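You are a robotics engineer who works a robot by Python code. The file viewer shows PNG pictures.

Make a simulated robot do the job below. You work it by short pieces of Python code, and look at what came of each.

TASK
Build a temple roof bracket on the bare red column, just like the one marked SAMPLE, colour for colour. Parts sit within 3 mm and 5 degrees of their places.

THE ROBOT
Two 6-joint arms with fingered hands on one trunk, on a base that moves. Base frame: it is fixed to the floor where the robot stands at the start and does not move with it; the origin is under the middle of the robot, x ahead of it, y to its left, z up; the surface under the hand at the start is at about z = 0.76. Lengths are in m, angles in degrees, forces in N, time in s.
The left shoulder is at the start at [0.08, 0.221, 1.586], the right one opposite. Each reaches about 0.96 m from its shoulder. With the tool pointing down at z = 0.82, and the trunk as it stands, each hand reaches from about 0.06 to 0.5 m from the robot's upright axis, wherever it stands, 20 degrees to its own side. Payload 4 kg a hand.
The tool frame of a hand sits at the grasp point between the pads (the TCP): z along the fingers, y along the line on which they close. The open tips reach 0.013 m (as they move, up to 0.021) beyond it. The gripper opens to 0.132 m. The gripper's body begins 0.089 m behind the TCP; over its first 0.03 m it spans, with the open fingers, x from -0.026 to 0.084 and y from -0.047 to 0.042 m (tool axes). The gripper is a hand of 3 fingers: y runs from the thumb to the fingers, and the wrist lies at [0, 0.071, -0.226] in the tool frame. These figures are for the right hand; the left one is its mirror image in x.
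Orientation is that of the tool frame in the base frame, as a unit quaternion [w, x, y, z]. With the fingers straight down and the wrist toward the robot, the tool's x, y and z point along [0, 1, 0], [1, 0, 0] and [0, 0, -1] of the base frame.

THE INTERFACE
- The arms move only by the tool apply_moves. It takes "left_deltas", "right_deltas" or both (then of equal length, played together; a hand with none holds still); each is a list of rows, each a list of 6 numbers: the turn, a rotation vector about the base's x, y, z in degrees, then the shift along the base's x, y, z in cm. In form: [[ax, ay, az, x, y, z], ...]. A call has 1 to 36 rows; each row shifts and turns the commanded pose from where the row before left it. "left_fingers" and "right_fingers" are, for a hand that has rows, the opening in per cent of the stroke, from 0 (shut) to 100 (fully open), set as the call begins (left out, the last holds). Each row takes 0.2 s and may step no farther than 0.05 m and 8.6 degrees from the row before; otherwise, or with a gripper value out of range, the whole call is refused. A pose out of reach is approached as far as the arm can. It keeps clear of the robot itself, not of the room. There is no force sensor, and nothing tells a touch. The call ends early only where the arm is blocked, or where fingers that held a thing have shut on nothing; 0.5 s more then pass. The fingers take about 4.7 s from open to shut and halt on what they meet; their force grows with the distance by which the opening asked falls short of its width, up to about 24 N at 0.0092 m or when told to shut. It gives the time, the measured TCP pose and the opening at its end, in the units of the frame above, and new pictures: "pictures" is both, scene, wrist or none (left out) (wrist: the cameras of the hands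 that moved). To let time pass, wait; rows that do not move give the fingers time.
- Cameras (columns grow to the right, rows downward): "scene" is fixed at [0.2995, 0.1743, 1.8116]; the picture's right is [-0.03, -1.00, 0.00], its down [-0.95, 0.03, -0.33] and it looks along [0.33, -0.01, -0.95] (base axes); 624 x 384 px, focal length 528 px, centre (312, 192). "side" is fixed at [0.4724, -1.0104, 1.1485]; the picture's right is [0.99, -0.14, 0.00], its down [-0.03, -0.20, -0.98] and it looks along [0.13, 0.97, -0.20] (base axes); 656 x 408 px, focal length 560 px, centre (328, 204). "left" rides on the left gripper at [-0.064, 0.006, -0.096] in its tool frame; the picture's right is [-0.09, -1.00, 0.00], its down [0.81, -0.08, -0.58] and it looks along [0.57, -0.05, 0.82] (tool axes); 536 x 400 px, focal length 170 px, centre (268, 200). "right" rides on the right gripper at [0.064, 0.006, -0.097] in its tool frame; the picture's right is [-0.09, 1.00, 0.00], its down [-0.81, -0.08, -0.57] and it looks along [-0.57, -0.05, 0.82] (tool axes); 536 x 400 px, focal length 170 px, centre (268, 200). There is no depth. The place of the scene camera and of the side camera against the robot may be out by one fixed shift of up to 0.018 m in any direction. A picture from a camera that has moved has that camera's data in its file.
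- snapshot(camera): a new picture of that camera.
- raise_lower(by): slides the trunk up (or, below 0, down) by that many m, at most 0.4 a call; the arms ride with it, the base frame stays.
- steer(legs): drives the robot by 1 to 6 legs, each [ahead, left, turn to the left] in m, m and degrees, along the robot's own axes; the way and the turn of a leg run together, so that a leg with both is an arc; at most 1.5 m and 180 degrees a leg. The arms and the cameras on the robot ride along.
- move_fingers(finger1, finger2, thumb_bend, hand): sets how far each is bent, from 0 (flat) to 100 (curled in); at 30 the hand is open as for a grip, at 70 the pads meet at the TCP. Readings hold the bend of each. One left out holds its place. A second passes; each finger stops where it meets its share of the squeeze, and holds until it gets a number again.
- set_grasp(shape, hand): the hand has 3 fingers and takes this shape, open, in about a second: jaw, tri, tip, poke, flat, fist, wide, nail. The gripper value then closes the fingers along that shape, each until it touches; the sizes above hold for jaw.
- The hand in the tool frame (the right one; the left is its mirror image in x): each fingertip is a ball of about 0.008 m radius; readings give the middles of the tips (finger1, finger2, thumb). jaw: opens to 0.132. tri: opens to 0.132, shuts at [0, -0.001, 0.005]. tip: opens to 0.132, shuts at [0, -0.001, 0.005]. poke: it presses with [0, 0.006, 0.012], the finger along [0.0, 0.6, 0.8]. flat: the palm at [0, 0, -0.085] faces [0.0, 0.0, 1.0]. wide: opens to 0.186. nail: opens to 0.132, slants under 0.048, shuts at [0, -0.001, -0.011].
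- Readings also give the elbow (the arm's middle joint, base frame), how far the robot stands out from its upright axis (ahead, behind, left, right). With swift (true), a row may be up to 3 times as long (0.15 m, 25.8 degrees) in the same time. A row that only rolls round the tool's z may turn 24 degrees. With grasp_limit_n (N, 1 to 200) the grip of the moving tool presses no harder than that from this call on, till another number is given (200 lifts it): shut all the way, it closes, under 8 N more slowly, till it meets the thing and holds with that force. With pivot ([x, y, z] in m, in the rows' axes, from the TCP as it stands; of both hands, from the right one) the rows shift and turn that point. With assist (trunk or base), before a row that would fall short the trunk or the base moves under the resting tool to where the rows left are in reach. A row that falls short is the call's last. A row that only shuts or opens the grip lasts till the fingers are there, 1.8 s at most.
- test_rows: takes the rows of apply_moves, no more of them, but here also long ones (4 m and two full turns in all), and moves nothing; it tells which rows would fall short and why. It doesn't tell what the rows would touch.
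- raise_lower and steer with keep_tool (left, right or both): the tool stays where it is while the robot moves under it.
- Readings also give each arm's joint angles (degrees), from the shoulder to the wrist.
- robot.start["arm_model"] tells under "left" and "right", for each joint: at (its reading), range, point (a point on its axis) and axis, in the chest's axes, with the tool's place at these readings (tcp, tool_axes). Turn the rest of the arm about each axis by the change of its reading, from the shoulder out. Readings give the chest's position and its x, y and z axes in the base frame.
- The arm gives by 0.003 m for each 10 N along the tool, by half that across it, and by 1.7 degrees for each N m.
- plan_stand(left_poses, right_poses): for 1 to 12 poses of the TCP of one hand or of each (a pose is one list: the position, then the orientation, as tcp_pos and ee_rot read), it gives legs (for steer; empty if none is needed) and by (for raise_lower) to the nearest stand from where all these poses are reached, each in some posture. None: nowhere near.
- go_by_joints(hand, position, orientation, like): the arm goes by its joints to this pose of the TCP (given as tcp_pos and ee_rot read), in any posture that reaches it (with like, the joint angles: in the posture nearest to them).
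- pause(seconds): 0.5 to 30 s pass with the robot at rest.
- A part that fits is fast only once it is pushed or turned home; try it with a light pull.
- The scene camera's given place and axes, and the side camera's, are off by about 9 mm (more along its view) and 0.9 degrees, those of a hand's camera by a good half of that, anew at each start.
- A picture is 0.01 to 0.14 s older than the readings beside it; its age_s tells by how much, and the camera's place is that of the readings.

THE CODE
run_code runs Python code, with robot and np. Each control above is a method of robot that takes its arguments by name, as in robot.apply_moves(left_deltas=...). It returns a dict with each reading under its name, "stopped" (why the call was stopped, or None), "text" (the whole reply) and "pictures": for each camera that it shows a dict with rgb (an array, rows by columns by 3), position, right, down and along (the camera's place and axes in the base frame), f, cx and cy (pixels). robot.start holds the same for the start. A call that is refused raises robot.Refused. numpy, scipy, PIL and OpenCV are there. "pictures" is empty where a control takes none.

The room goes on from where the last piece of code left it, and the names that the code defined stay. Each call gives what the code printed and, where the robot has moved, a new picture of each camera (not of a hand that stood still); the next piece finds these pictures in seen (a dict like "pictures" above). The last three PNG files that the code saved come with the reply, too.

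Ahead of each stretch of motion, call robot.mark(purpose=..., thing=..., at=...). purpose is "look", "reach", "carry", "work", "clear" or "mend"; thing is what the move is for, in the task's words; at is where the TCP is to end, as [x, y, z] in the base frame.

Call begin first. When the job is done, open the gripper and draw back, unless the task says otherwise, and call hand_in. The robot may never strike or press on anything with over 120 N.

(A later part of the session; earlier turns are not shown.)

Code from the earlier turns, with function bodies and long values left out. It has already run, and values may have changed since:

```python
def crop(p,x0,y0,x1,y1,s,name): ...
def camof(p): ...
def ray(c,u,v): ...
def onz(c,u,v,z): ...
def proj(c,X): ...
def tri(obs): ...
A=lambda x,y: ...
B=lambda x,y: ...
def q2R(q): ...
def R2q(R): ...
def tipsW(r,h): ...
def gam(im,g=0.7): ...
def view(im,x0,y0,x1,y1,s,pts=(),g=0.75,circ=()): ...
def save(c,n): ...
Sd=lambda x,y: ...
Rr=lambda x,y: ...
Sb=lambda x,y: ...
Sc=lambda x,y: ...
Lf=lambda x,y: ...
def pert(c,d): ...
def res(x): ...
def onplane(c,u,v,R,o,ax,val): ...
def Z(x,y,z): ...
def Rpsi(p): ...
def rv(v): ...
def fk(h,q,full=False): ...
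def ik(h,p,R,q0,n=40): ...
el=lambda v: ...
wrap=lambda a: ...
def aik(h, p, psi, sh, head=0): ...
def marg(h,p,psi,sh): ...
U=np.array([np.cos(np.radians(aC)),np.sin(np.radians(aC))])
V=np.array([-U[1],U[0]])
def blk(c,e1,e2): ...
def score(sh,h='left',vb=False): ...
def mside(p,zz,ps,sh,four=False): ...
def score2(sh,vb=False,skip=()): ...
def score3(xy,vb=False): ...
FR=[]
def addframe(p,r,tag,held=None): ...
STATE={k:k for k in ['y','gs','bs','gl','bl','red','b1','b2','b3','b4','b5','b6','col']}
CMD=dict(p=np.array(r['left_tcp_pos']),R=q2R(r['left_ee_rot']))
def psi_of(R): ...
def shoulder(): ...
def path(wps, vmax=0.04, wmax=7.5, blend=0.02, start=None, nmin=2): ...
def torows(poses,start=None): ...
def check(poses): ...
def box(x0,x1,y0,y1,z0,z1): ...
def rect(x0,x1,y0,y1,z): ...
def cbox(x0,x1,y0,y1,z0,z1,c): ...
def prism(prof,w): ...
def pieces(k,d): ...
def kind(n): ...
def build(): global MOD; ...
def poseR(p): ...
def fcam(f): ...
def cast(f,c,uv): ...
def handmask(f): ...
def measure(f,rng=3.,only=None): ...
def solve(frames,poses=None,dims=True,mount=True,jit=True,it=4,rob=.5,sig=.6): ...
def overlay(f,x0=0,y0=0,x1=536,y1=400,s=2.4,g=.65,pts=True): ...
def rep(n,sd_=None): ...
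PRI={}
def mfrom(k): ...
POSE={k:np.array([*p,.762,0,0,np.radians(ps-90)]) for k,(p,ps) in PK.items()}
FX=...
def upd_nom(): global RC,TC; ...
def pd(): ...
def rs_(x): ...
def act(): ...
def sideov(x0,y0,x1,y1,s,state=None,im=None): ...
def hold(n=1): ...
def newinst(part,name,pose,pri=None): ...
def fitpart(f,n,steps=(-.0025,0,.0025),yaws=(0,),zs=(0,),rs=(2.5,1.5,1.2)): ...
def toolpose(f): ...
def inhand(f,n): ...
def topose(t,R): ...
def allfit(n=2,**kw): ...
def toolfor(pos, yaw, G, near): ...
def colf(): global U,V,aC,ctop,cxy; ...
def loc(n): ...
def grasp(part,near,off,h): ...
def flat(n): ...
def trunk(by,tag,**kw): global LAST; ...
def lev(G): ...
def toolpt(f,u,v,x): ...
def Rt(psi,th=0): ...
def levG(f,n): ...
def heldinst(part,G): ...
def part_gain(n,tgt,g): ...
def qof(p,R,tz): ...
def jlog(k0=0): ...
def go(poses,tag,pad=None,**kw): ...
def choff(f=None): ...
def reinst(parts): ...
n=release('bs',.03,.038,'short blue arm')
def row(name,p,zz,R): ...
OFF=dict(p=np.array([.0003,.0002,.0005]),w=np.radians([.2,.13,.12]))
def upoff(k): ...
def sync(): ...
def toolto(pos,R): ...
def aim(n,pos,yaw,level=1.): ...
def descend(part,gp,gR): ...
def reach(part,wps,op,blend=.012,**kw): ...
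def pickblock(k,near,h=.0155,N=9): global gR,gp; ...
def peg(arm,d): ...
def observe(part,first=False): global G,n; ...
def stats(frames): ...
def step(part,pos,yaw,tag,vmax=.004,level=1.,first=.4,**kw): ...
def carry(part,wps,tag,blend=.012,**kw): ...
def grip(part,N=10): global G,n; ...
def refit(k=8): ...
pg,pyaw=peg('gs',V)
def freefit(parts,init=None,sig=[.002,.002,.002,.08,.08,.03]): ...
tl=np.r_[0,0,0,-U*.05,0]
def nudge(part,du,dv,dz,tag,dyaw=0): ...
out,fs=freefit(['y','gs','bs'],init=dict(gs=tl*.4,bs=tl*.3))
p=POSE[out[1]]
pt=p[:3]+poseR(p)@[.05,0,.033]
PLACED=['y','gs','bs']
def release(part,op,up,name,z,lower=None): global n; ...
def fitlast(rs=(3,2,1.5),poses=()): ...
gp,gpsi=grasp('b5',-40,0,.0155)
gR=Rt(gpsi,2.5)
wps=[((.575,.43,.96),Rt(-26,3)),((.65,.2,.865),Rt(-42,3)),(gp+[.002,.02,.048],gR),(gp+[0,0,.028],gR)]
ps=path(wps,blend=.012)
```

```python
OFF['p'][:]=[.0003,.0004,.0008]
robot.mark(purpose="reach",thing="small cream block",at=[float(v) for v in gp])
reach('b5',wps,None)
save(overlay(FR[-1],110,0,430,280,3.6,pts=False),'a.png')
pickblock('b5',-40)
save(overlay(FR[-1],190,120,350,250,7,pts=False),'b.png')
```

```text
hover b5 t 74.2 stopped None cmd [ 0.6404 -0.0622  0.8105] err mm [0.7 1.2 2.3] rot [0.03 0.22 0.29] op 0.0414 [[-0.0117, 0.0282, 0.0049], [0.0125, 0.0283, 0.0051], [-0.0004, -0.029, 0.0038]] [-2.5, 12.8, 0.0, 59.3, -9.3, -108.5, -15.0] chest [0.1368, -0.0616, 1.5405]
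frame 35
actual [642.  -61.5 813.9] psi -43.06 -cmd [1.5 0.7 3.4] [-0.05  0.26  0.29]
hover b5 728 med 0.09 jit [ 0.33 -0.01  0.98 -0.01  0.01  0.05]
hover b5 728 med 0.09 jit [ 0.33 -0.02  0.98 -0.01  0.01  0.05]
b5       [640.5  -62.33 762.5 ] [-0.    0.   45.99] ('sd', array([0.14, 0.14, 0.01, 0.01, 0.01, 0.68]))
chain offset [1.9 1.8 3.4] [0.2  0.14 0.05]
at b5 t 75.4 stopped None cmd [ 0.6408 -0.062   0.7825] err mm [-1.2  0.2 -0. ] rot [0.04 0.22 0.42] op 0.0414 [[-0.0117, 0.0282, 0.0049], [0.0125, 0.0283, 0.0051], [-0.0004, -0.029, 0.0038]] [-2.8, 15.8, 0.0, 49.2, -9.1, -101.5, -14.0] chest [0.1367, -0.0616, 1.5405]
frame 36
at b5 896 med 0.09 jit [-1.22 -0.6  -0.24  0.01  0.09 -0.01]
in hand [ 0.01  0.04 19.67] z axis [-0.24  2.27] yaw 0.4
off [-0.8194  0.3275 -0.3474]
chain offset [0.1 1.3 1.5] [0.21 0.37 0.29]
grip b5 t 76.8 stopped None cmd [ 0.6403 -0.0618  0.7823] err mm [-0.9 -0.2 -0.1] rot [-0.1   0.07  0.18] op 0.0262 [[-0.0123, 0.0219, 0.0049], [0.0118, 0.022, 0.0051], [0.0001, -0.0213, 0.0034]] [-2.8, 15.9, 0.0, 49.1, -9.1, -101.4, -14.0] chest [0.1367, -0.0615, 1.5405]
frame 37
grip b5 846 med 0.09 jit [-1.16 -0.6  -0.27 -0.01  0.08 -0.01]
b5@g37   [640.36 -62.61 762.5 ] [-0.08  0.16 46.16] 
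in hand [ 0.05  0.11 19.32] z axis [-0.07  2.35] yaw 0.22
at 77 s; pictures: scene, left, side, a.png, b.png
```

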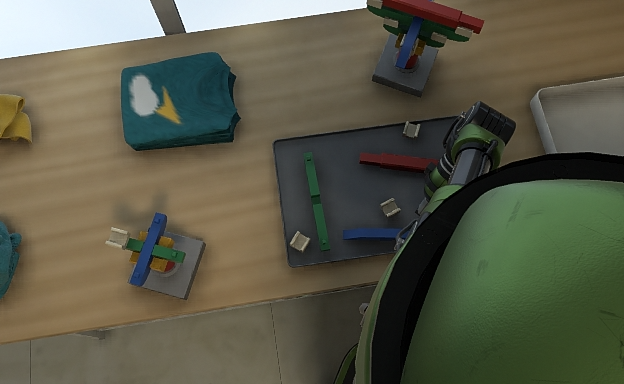

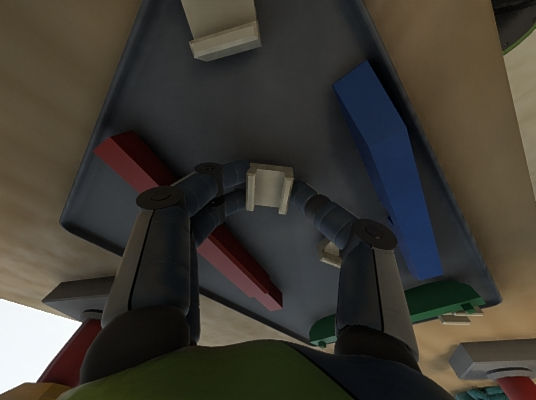

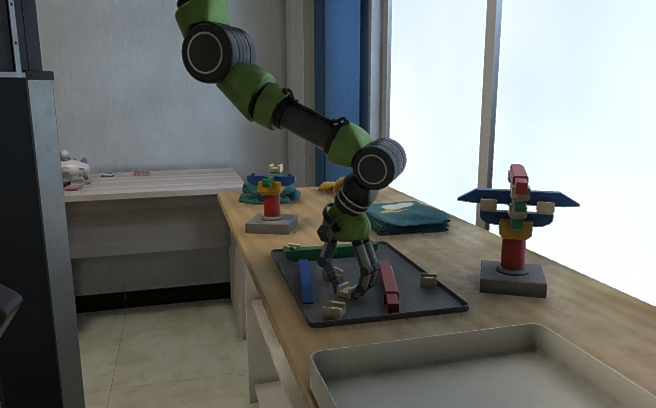

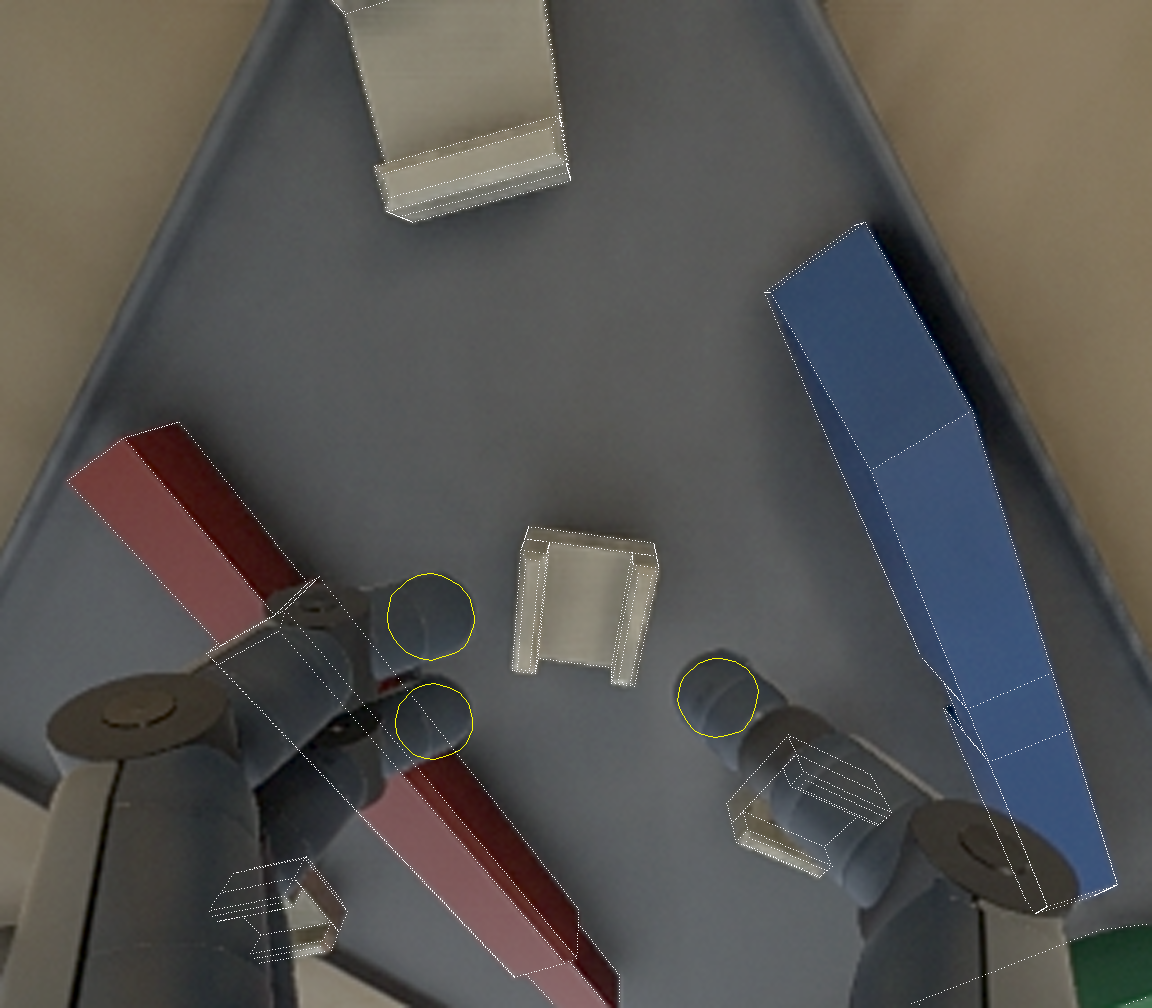

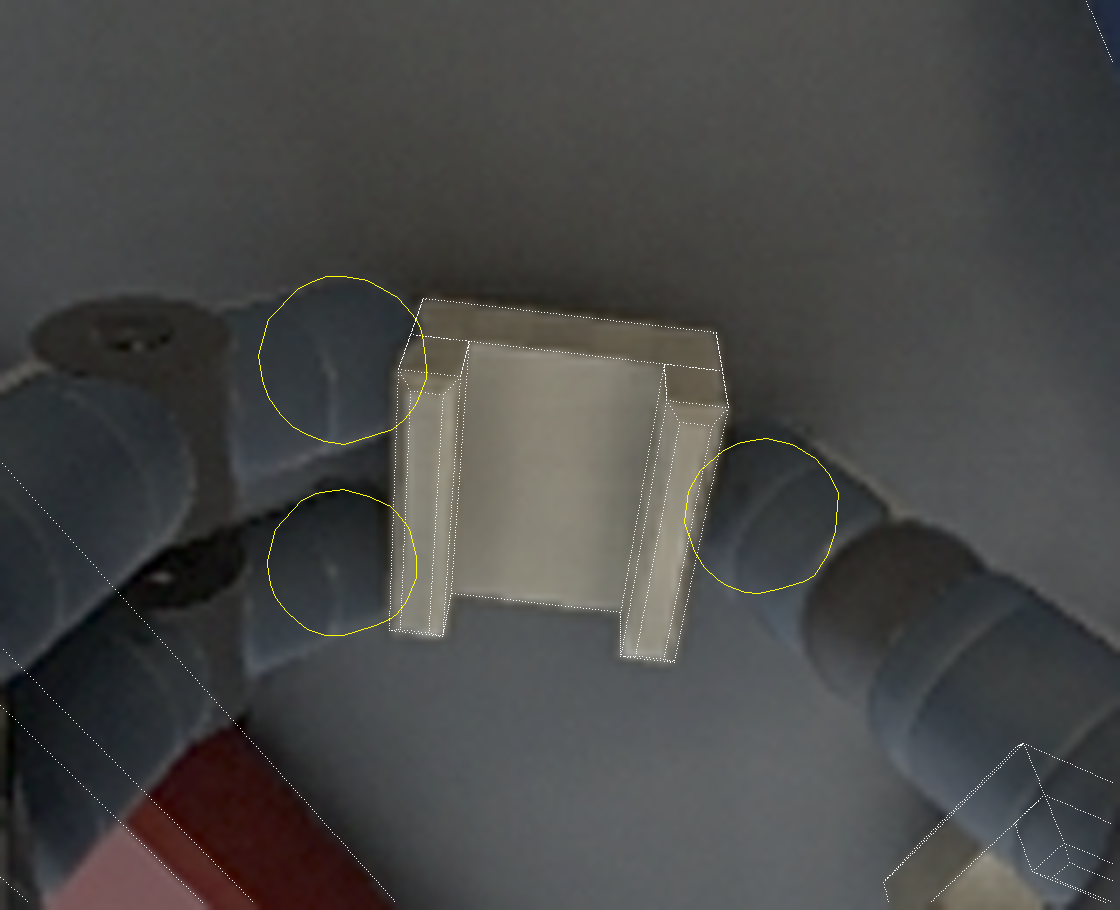

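```python
def soft(wps,blend):
    p,R=wps[-1];ps=path(wps[:-1]+[(p+[0,0,.010],R)],blend=blend)
    return ps+[(p+[0,0,.0035],R),(p+[0,0,.001],R),(p,R)]
def carry(part,wps,tag,blend=.012,**kw):
    ps=soft(wps,blend);tr=robot.test_rows(left_deltas=torows(ps))['text']
    if not tr.startswith('every'): print(tr);check(ps);raise Exception('reach')
    go(ps,tag,pad=1,**kw);observe(part,True);upoff(.7)
def reach(part,wps,op,blend=.012,**kw):
    sync();ps=soft(wps,blend);tr=robot.test_rows(left_deltas=torows(ps+[(gp,gR)]))['text']
    if not tr.startswith('every'): print(tr);check(ps);raise Exception('reach')
    go(ps,'hover '+part,op=op,pad=1,**kw);upd_nom();fitlast();fitlast(rs=(1.5,1.3),poses=[STATE[part]]);upoff(.5)
OFF['p'][:]=[.0006,.0003,.0007];OFF['w'][:]=np.radians([.18,.15,.12]);colf()
pg,pyaw=peg('gs',-V);tp,tR=toolto(*toolfor(pg+[0,0,.013],pyaw,levG(FR[-1],n),-17))
robot.mark(purpose="carry",thing="small cream block onto the green arm's other peg",at=[float(v) for v in tp-[0,0,.013]])
carry('b5',[(CMD['p']+[0,.003,.045],CMD['R']),((.635,.14,.85),Rt(-40,3)),((.535,.35,.935),Rt(-27,4)),(tp+[0,-.015,.014],tR),(tp,tR)],'b5 over')
sd_=allfit(1)
for k in PLACED: loc(STATE[k])
loc(n)
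save(overlay(FR[-1],170,100,390,300,5,pts=False),'a.png')
```

```text
b5 over t 81.0 stopped None cmd [0.5124 0.4266 0.9342] err mm [ 0.2 -1.  -0.6] rot [-0.12 -0.18 -0.01] op 0.0262 [[-0.012, 0.021, 0.0048], [0.0117, 0.0204, 0.0053], [0.0001, -0.0213, 0.0034]] [74.7, 3.9, 0.0, 91.4, -35.6, -109.5, -73.2] chest [0.137, -0.0598, 1.5408]
frame 38
b5 over 223 med 0.17 jit [ 0.92  0.29 -0.81  0.01  0.04 -0.03]
{'y@p34': (8, 0.21), 'gs@p34': (47, 0.38), 'bs@p34': (30, 0.23), 'b1@p34': (43, 0.22), 'col': (94, 0.13)}
in hand [ 0.03 -0.35 19.13] z axis [-0.32  2.24] yaw -0.47
b5@h38 u,v,h mm [  0.11 -50.22  61.68] tilt about u,v [-0.1  -0.23] yaw 1.4
chain offset [0.4 0.8 0.7] [-0.14  0.1   0.12]
y@p34 u,v,h mm [ 0.07 -0.07  0.34] tilt about u,v [-0.07 -0.01] yaw 0.26
gs@p34 u,v,h mm [ 0.41 -0.17 22.77] tilt about u,v [ 0.01 -0.  ] yaw 0.66
bs@p34 u,v,h mm [ 0.26  0.36 22.59] tilt about u,v [-0.01  0.  ] yaw 0.77
b1@p34 u,v,h mm [ 0.27 51.   48.55] tilt about u,v [0. 0.] yaw 0.41
b5@h38 u,v,h mm [  0.21 -50.28  61.57] tilt about u,v [-0.07 -0.19] yaw 1.41
at 81 s; pictures: scene, left, side, a.png
```

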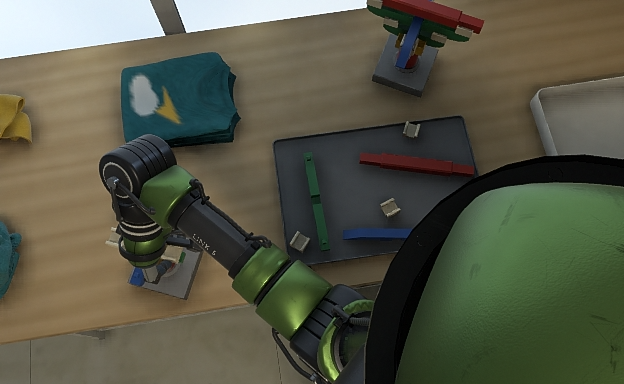

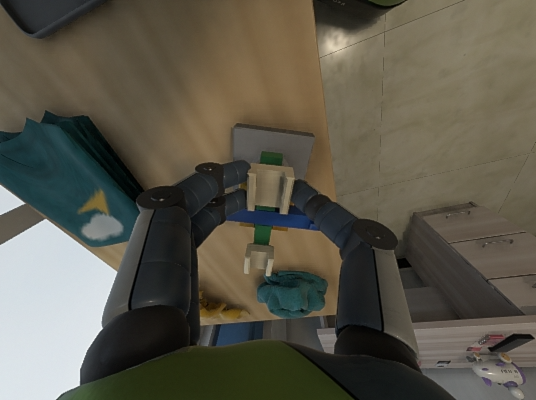

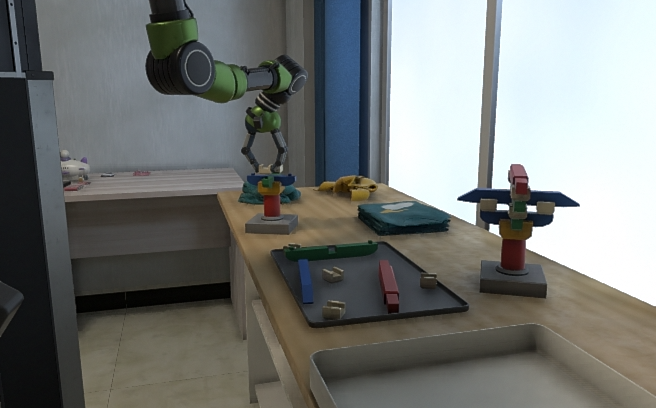

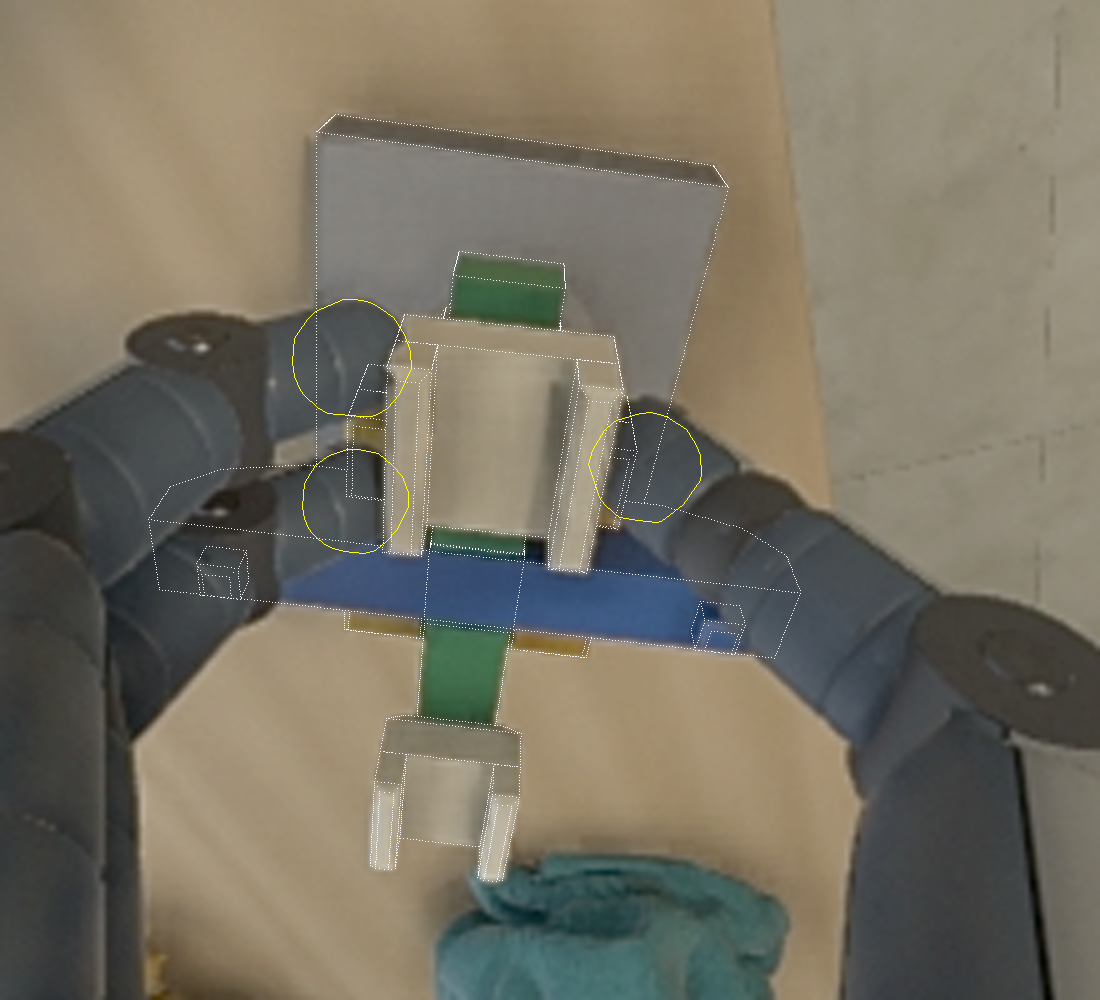

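```python
def sidediff(tag=''):
    global SREF
    im=robot.snapshot(camera='side')['pictures']['side']['rgb']
    o=np.hstack([view(SREF,225,135,320,205,7),view(im,225,135,320,205,7)]);return o
SREF=seen['side']['rgb'].copy()
G=inhand(FR[-1],n);pg,pyaw=peg('gs',-V)
d=step('b5',pg+np.r_[-.0002*V,.0035],pyaw,'b5 on',level=0,first=.2,vmax=.003)
save(overlay(FR[-1],170,100,390,300,5,pts=False),'a.png');save(sideov(235,140,315,220,12),'b.png')
```

```text
in hand [ 0.08 -0.42 19.05] z axis [-0.32  2.27] yaw -0.46
b5 on t 82.4 stopped None cmd [0.513  0.4266 0.9247] err mm [ 0.4  0.6 -0.1] rot [0.05 0.18 0.01] op 0.0262 [[-0.012, 0.021, 0.0048], [0.0117, 0.0204, 0.0053], [0.0001, -0.0213, 0.0034]] [74.4, 3.8, 0.0, 89.8, -35.5, -107.9, -72.6] chest [0.137, -0.0599, 1.5408]
frame 39
b5 on 246 med 0.15 jit [ 0.46  0.54 -0.56 -0.01 -0.09  0.01]
{'y@p34': (10, 0.15), 'gs@p34': (49, 0.16), 'bs@p34': (45, 0.13), 'b1@p34': (47, 0.25), 'col': (94, 0.14)}
in hand [-0.01 -0.45 18.74] z axis [-0.52  2.23] yaw -0.79
b5@h39 u,v,h mm [  1.6  -51.01  52.65] tilt about u,v [ 0.21 -0.15] yaw 0.84
chain offset [1.  0.1 1. ] [ 0.06  0.16 -0.03]
>> off target u,v,z [ 0.61 -0.49  0.59]
at 82 s; pictures: scene, left, side, a.png, b.png
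```

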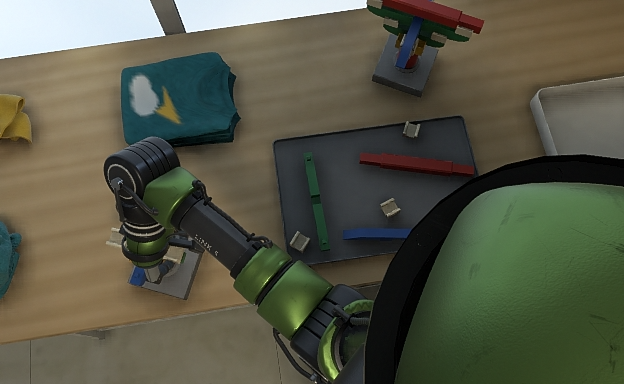

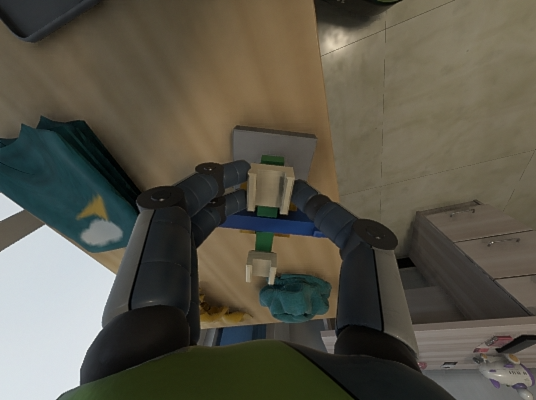

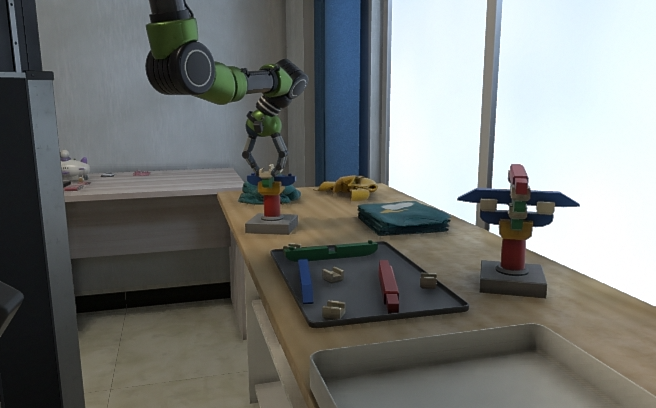

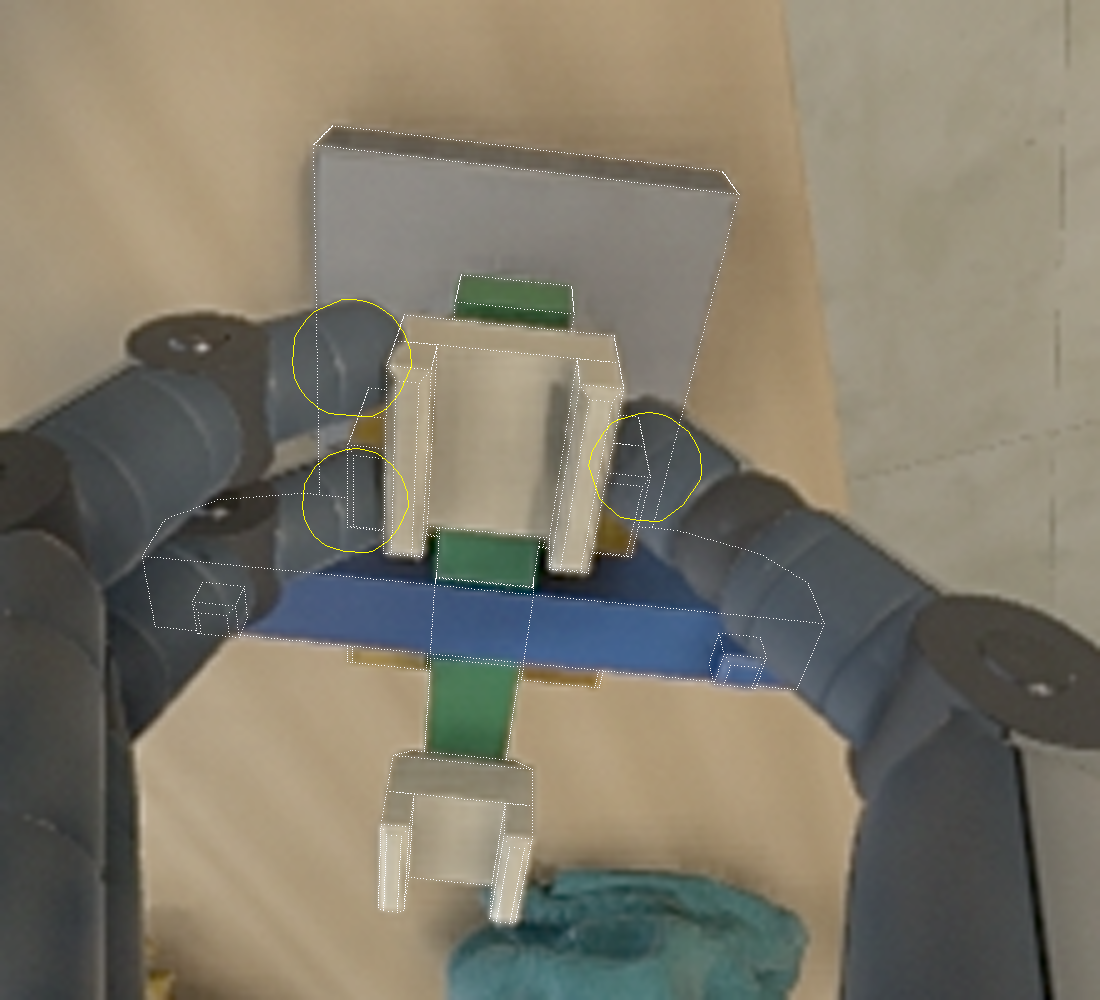

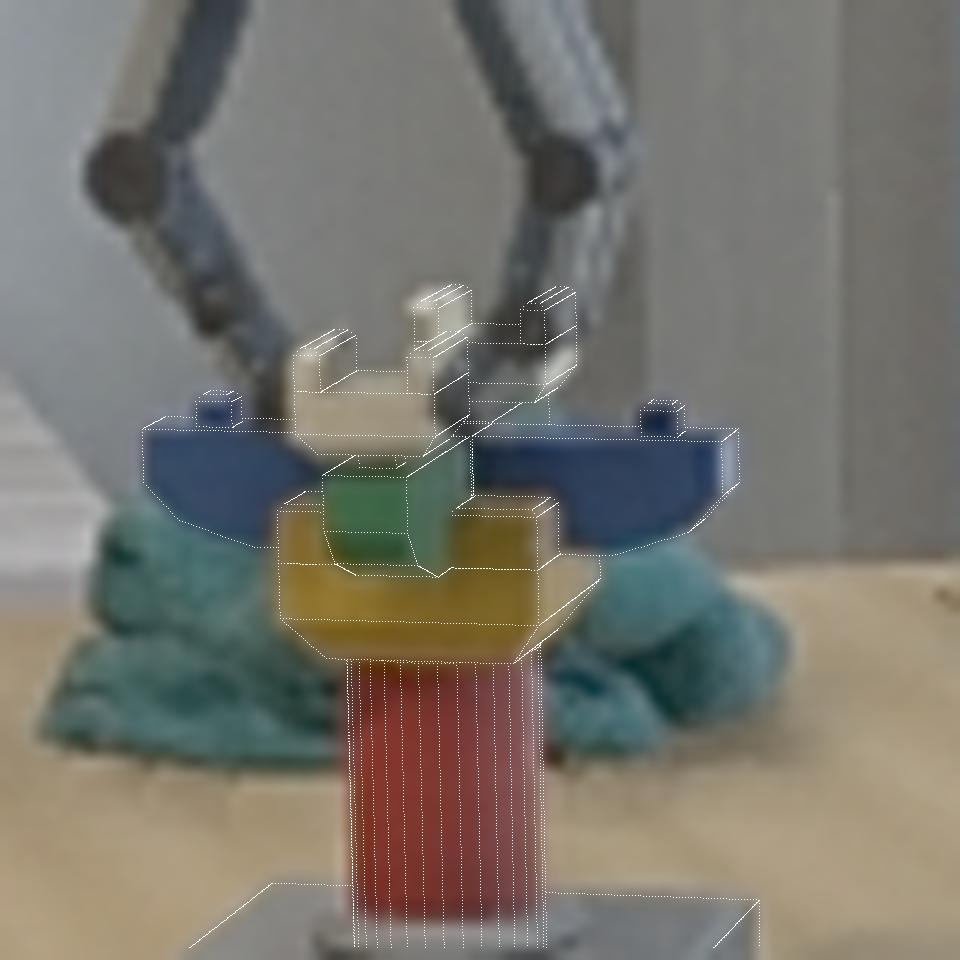

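```python
release('b5',.041,.036,'small cream block',pg[2],lower=np.r_[.0003*V-.0004*U,-.0033])
save(overlay(FR[-1],170,100,390,300,5,pts=False),'a.png');save(sideov(235,140,315,220,12),'b.png')
scn=fcam(FX[0]);sdn=fcam(FX[1])
c=fcam(FR[35])
for z in (.766,.77): print(z,onz(c,110+265/3.6,0,z),onz(c,110,555/3.6,z),onz(sdn,*Sd(420,710),z),onz(sdn,*Sd(1130,630),z))
c=fcam(FR[10])
for z in (.766,.77): print(z,onz(c,822/2.4,0,z),onz(c,672/2.4,640/2.4,z),onz(sdn,*Sd(770,315),z),onz(sdn,*Sd(1160,610),z))
rep('b6');rep('b4')
```

```text
seat t 83.3 stopped None cmd [0.5131 0.4265 0.9216] err mm [ 0.9 -0.3  0.1] rot [-0.06 -0.02  0.03] op 0.0262 [[-0.012, 0.021, 0.0048], [0.0117, 0.0204, 0.0053], [0.0001, -0.0213, 0.0034]] [74.4, 3.8, 0.0, 89.4, -35.4, -107.5, -72.3] chest [0.137, -0.0598, 1.5408]
open t 84.5 stopped None cmd [0.5131 0.4265 0.9216] err mm [ 0.7 -0.5  0. ] rot [-0.13  0.08  0.12] op 0.0408 [[-0.012, 0.0287, 0.0054], [0.012, 0.0284, 0.005], [0.0003, -0.0303, 0.004]] [74.4, 3.8, 0.0, 89.4, -35.4, -107.5, -72.3] chest [0.137, -0.0599, 1.5408]
above b5 t 85.9 stopped None cmd [0.5131 0.4265 0.9576] err mm [ 0.4  0.5 -0.6] rot [-0.06 -0.02 -0.03] op 0.0411 [[-0.012, 0.0287, 0.0054], [0.012, 0.0284, 0.005], [0.0003, -0.0303, 0.004]] [74.6, 3.9, 0.0, 95.1, -36.7, -112.1, -76.1] chest [0.137, -0.0598, 1.5408]
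frame 40
above b5 305 med 0.12 jit [-0.13  0.33 -0.43 -0.01  0.01 -0.02]
y@p40 u,v,h mm [ 0.05 -0.06  0.34] tilt about u,v [-0.07 -0.01] yaw 0.23
gs@p40 u,v,h mm [ 0.34 -0.21 22.73] tilt about u,v [ 0.01 -0.01] yaw 0.4
bs@p40 u,v,h mm [ 0.26  0.36 22.6 ] tilt about u,v [-0.01  0.  ] yaw 0.75
b1@p40 u,v,h mm [ 0.48 50.63 48.41] tilt about u,v [0.01 0.01] yaw 0.26
b5@p40 u,v,h mm [  0.71 -50.83  49.28] tilt about u,v [-0.02 -0.01] yaw 0.1
0.766 [ 0.6211 -0.1759  0.766 ] [ 0.7563 -0.1595  0.766 ] [ 0.5744 -0.1687  0.766 ] [ 0.8221 -0.1371  0.766 ]
0.77 [ 0.6205 -0.1741  0.77  ] [ 0.7521 -0.1582  0.77  ] [ 0.5734 -0.1778  0.77  ] [ 0.8183 -0.1464  0.77  ]
0.766 [0.8023 0.1524 0.766 ] [ 0.8345 -0.1194  0.766 ] [0.7958 0.2637 0.766 ] [ 0.8391 -0.1212  0.766 ]
0.77 [0.8015 0.1511 0.77  ] [ 0.8328 -0.1137  0.77  ] [0.7923 0.25   0.77  ] [ 0.8351 -0.1307  0.77  ]
b6       [ 601.7  -147.18  762.66] [ -0.    -0.   -26.46] 
b4       [798.33 -31.49 762.66] [ -0.    -0.   -19.31]
at 86 s; pictures: scene, left, side, a.png, b.png
```

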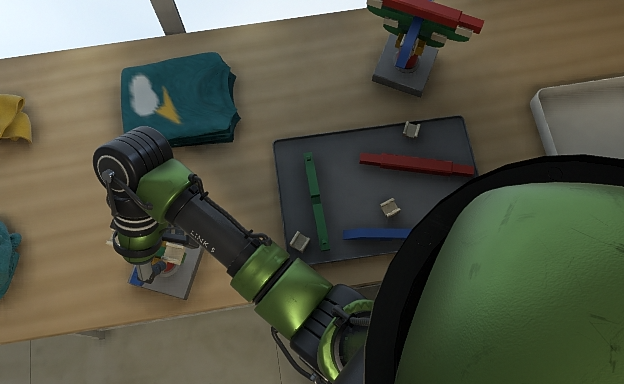

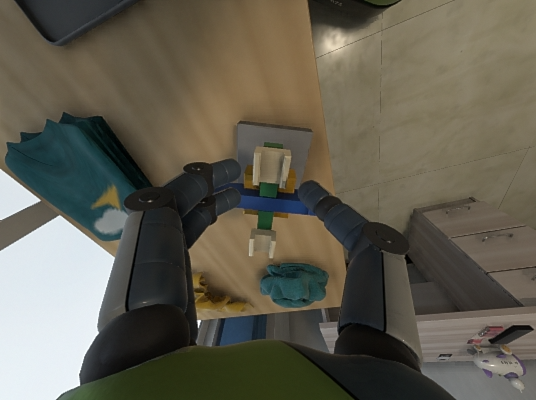

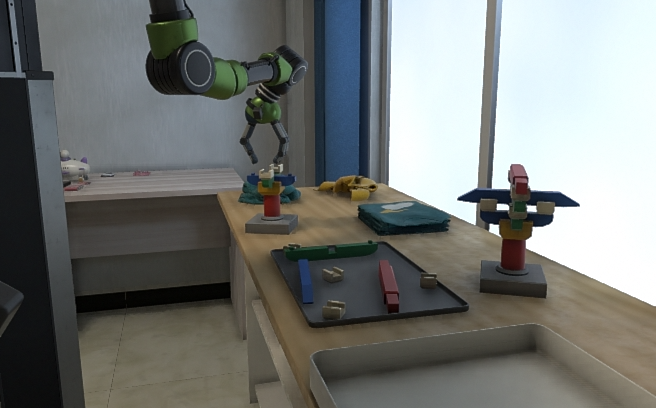

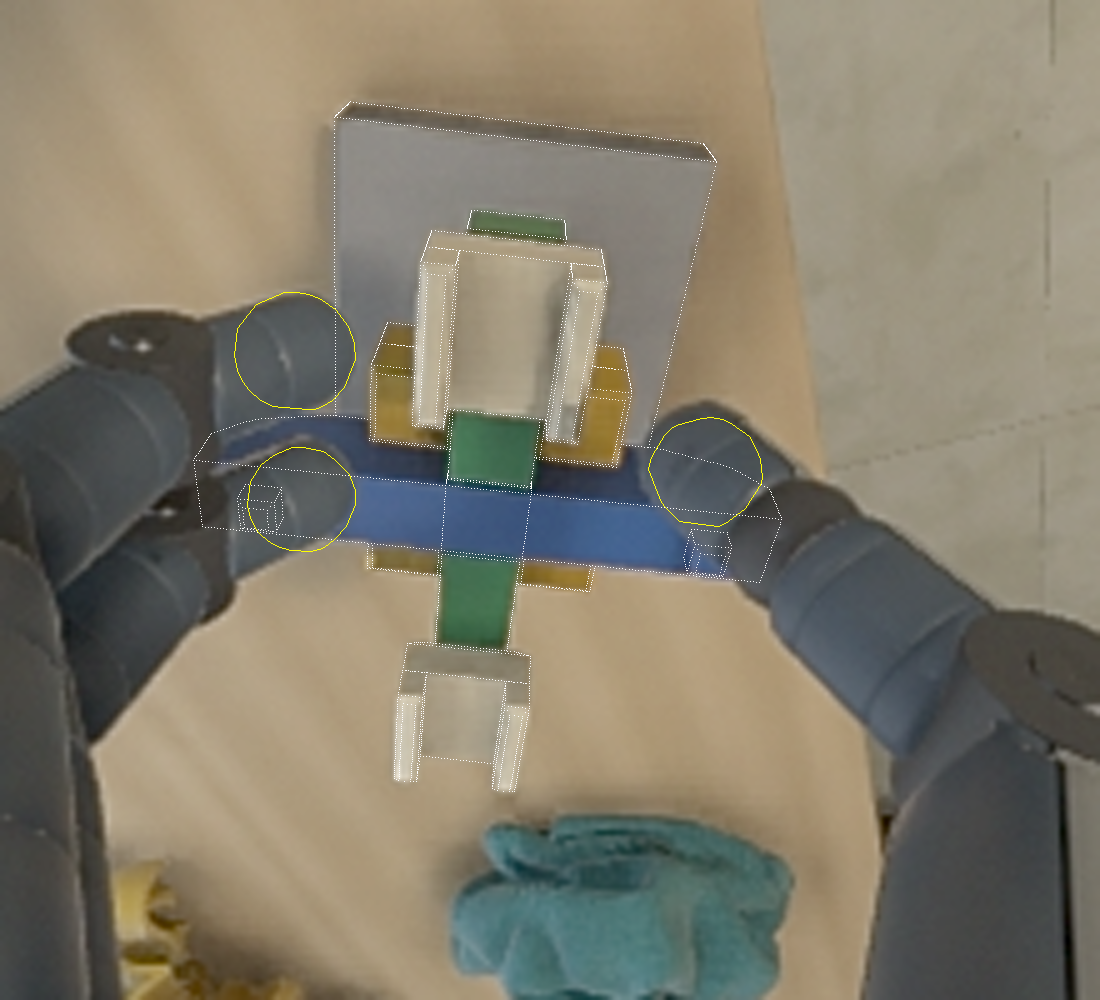

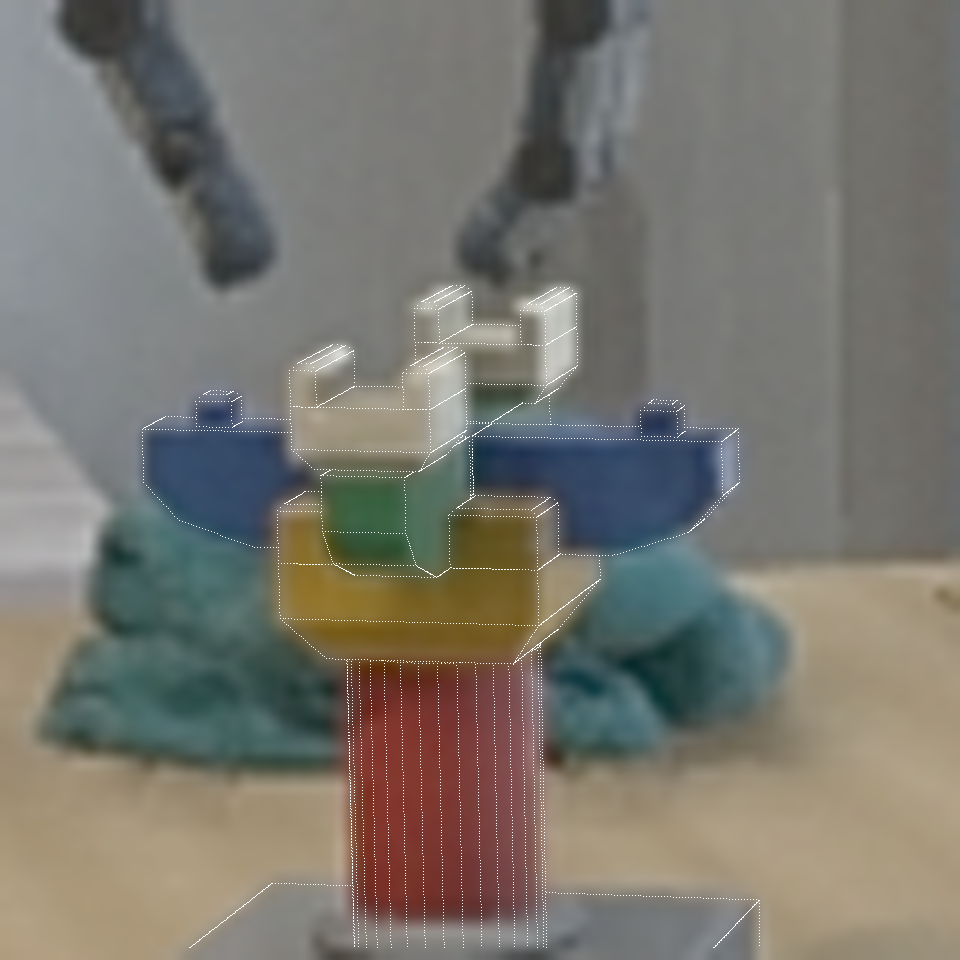

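```python
OFF['p'][:]=[.0003,.0012,.0015]
gp,gpsi=grasp('b6',-117,0,.018);gR=Rt(gpsi,2.5)
robot.mark(purpose="reach",thing="small cream block",at=[float(v) for v in gp])
reach('b6',[((.53,.35,.952),Rt(-36,3)),(gp+[0,.02,.052],gR),(gp+[0,0,.026],gR)],.038)
save(overlay(FR[-1],110,0,430,280,3.6,pts=False),'a.png')
pickblock('b6',-117,h=.0178)
save(overlay(FR[-1],190,120,350,250,7,pts=False),'b.png')
```

```text
hover b6 t 90.1 stopped None cmd [ 0.6017 -0.1472  0.8112] err mm [ 1.4 -3.1 -1.2] rot [0.06 0.11 0.33] op 0.039 [[-0.0118, 0.0272, 0.0051], [0.0123, 0.0269, 0.0047], [-0.0001, -0.0284, 0.0036]] [-22.6, 8.9, 0.0, 64.1, -34.2, -89.2, -62.4] chest [0.1362, -0.0625, 1.5401]
frame 41
hover b6 557 med 0.12 jit [-0.05  1.43  0.78 -0.04 -0.08  0.11]
hover b6 554 med 0.11 jit [-0.14  1.51  0.79 -0.02 -0.07  0.11]
b6       [ 601.66 -147.34  762.66] [ -0.     0.   -26.45] ('sd', array([0.14, 0.21, 0.01, 0.01, 0.01, 0.68]))
chain offset [ 2.3 -0.9  0.5] [0.18 0.11 0.25]
at b6 t 91.5 stopped None cmd [ 0.602  -0.1475  0.785 ] err mm [-1.2 -1.3  0.1] rot [-0.03 -0.23 -0.14] op 0.0393 [[-0.0118, 0.0272, 0.0051], [0.0123, 0.0269, 0.0047], [-0.0001, -0.0284, 0.0036]] [-22.9, 10.6, 0.0, 57.0, -34.7, -84.5, -59.2] chest [0.1367, -0.0616, 1.541]
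frame 42
at b6 536 med 0.13 jit [ 0.75 -0.89 -0.69 -0.07 -0.    0.01]
in hand [-1.02 -2.03 22.04] z axis [0.27 2.39] yaw -0.29
off [-0.0399 -1.2277 -0.1921]
chain offset [ 1.3 -1.1  0.8] [ 0.09 -0.17 -0.15]
grip b6 t 92.8 stopped None cmd [ 0.602  -0.1483  0.7848] err mm [ 0.4 -1.3 -0.4] rot [-0.01 -0.05  0.02] op 0.0287 [[-0.012, 0.0225, 0.005], [0.0126, 0.0227, 0.0047], [0.0002, -0.0204, 0.0029]] [-22.9, 10.6, 0.0, 57.1, -34.7, -84.4, -59.2] chest [0.1368, -0.062, 1.5409]
frame 43
grip b6 460 med 0.14 jit [ 0.04  1.18 -0.05 -0.07 -0.02  0.02]
b6@g43   [ 600.39 -149.97  762.74] [ -0.1   -0.25 -30.59] 
in hand [-1.45  0.45 22.09] z axis [0.1  2.52] yaw 3.82
at 93 s; pictures: scene, left, side, a.png, b.png
```

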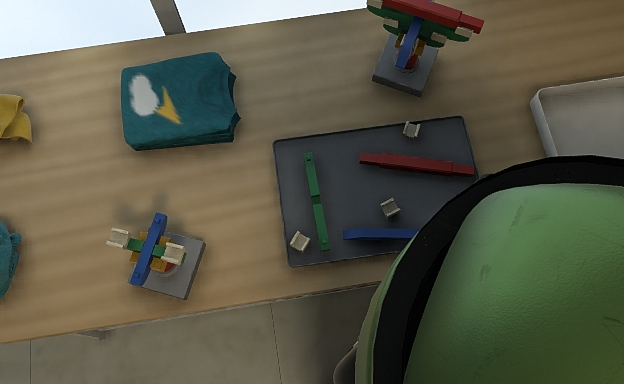

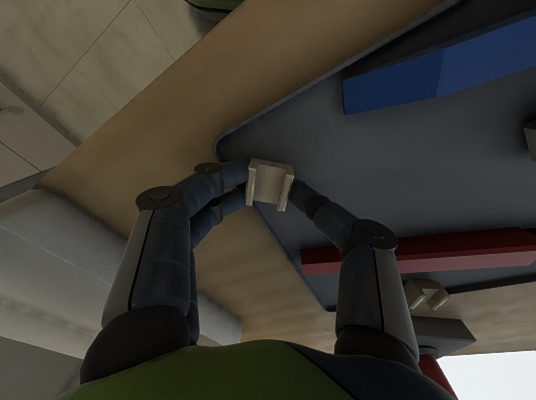

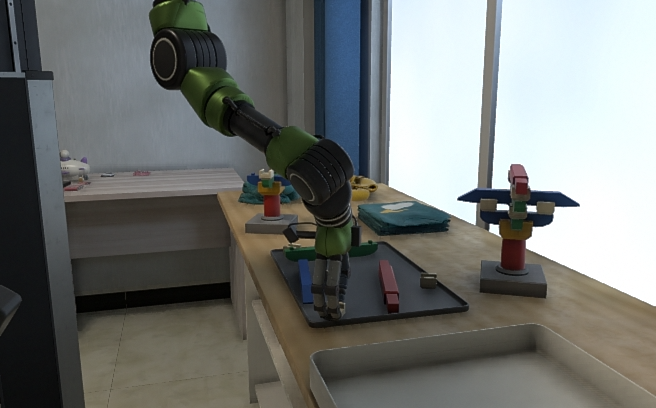

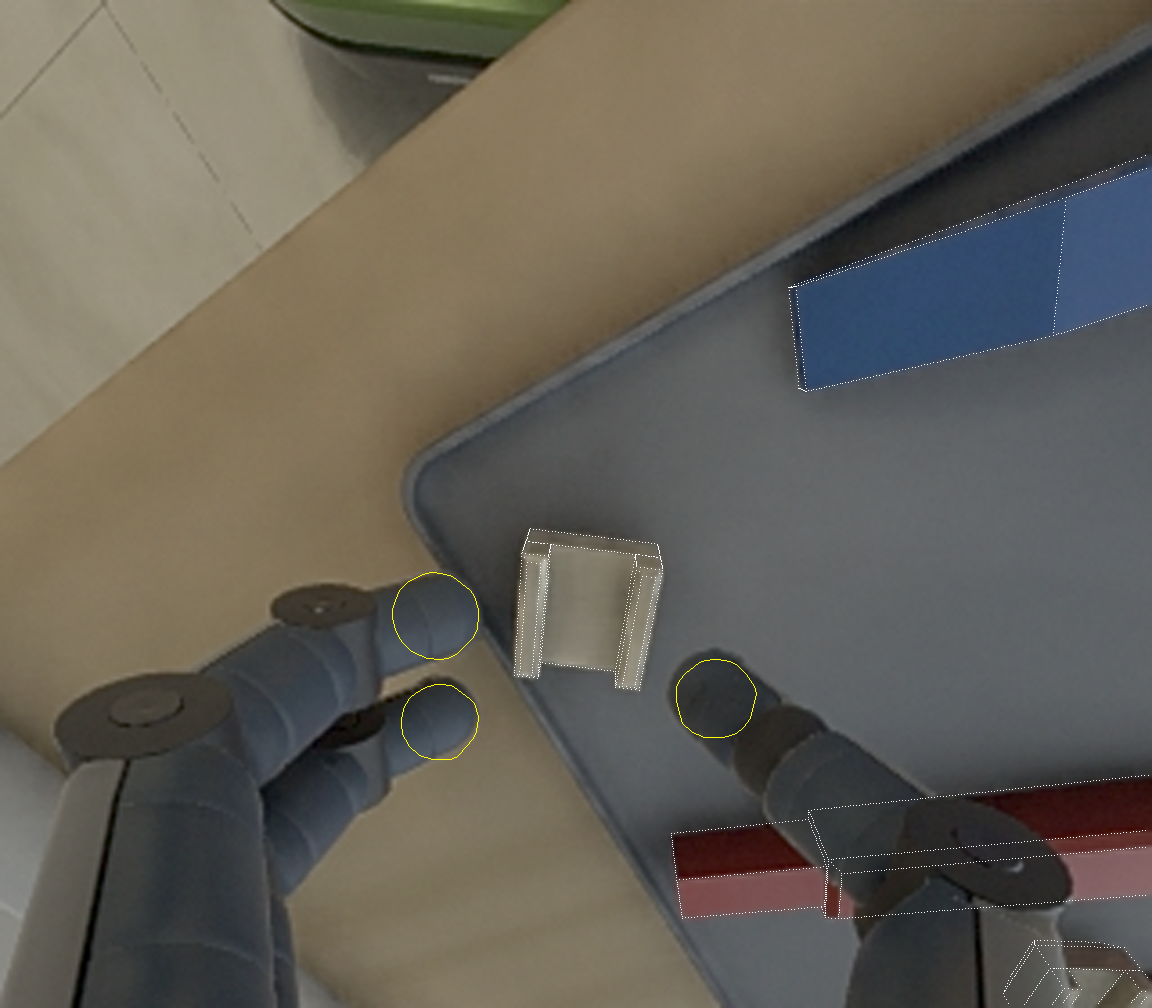

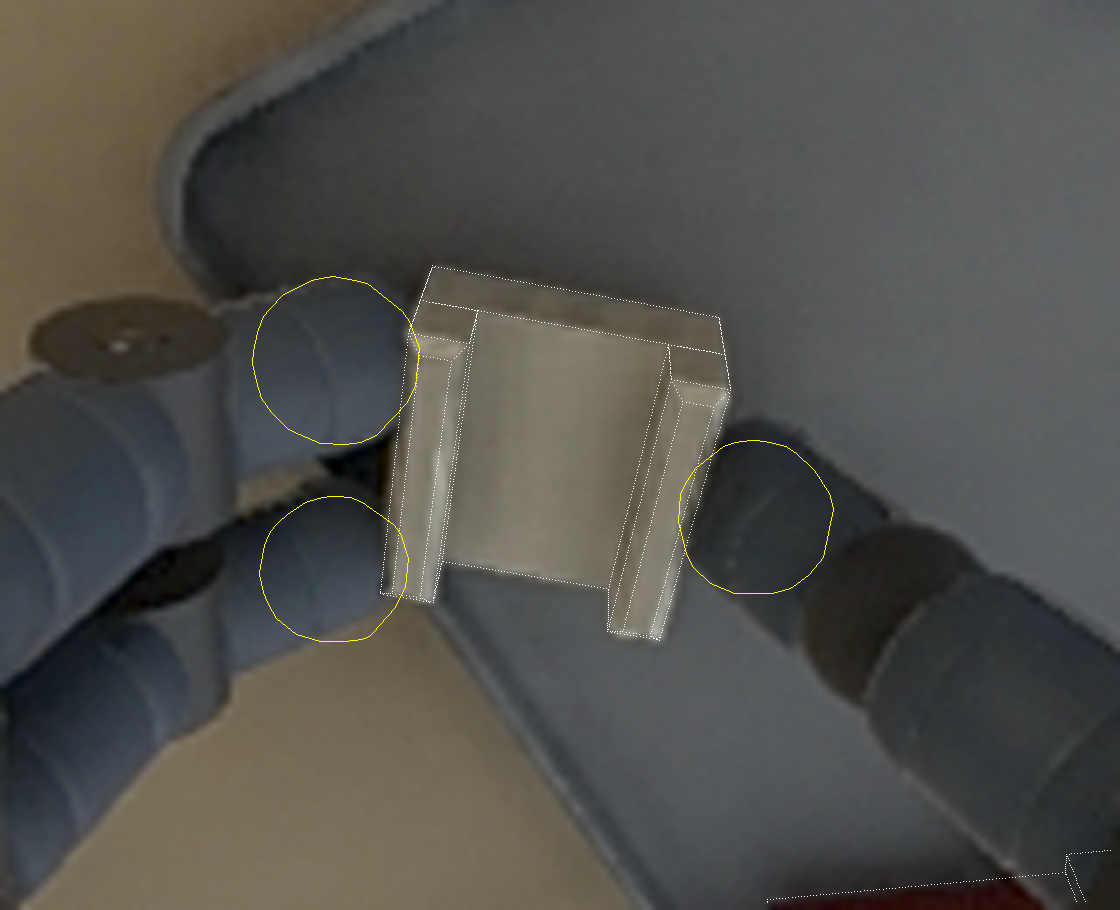

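```python
colf();pg,pyaw=peg('bs',-U)
robot.mark(purpose="carry",thing="small cream block onto the blue arm's peg",at=[float(v) for v in pg+[0,0,.022]])
sync();go(path([(CMD['p']+[0,.003,.025],CMD['R']),(CMD['p']+[0,.025,.048],CMD['R'])],vmax=.025,blend=.008),'b6 up',op=0,grasp_limit_n=12,pad=0);observe('b6')
save(overlay(FR[-1],190,120,350,250,7,pts=False),'b.png')
```

```text
b6 up t 94.2 stopped None cmd [ 0.602  -0.1233  0.8328] err mm [-1.  -0.7 -0.1] rot [ 0.12  0.03 -0.09] op 0.0274 [[-0.0121, 0.0206, 0.005], [0.0126, 0.0227, 0.0047], [0.0002, -0.0204, 0.0029]] [-20.6, 3.7, 0.0, 74.6, -35.2, -92.1, -67.2] chest [0.1358, -0.0613, 1.5415]
frame 44
b6 up 472 med 0.09 jit [-0.84 -1.27  0.53  0.07 -0.1  -0.  ]
{}
in hand [-1.56  0.08 22.18] z axis [0.23 2.53] yaw 3.94
b6@h44 u,v,h mm [ 244.37 -550.94  -42.5 ] tilt about u,v [0.24 0.05] yaw -13.62
at 94 s; pictures: scene, left, side, b.png
```

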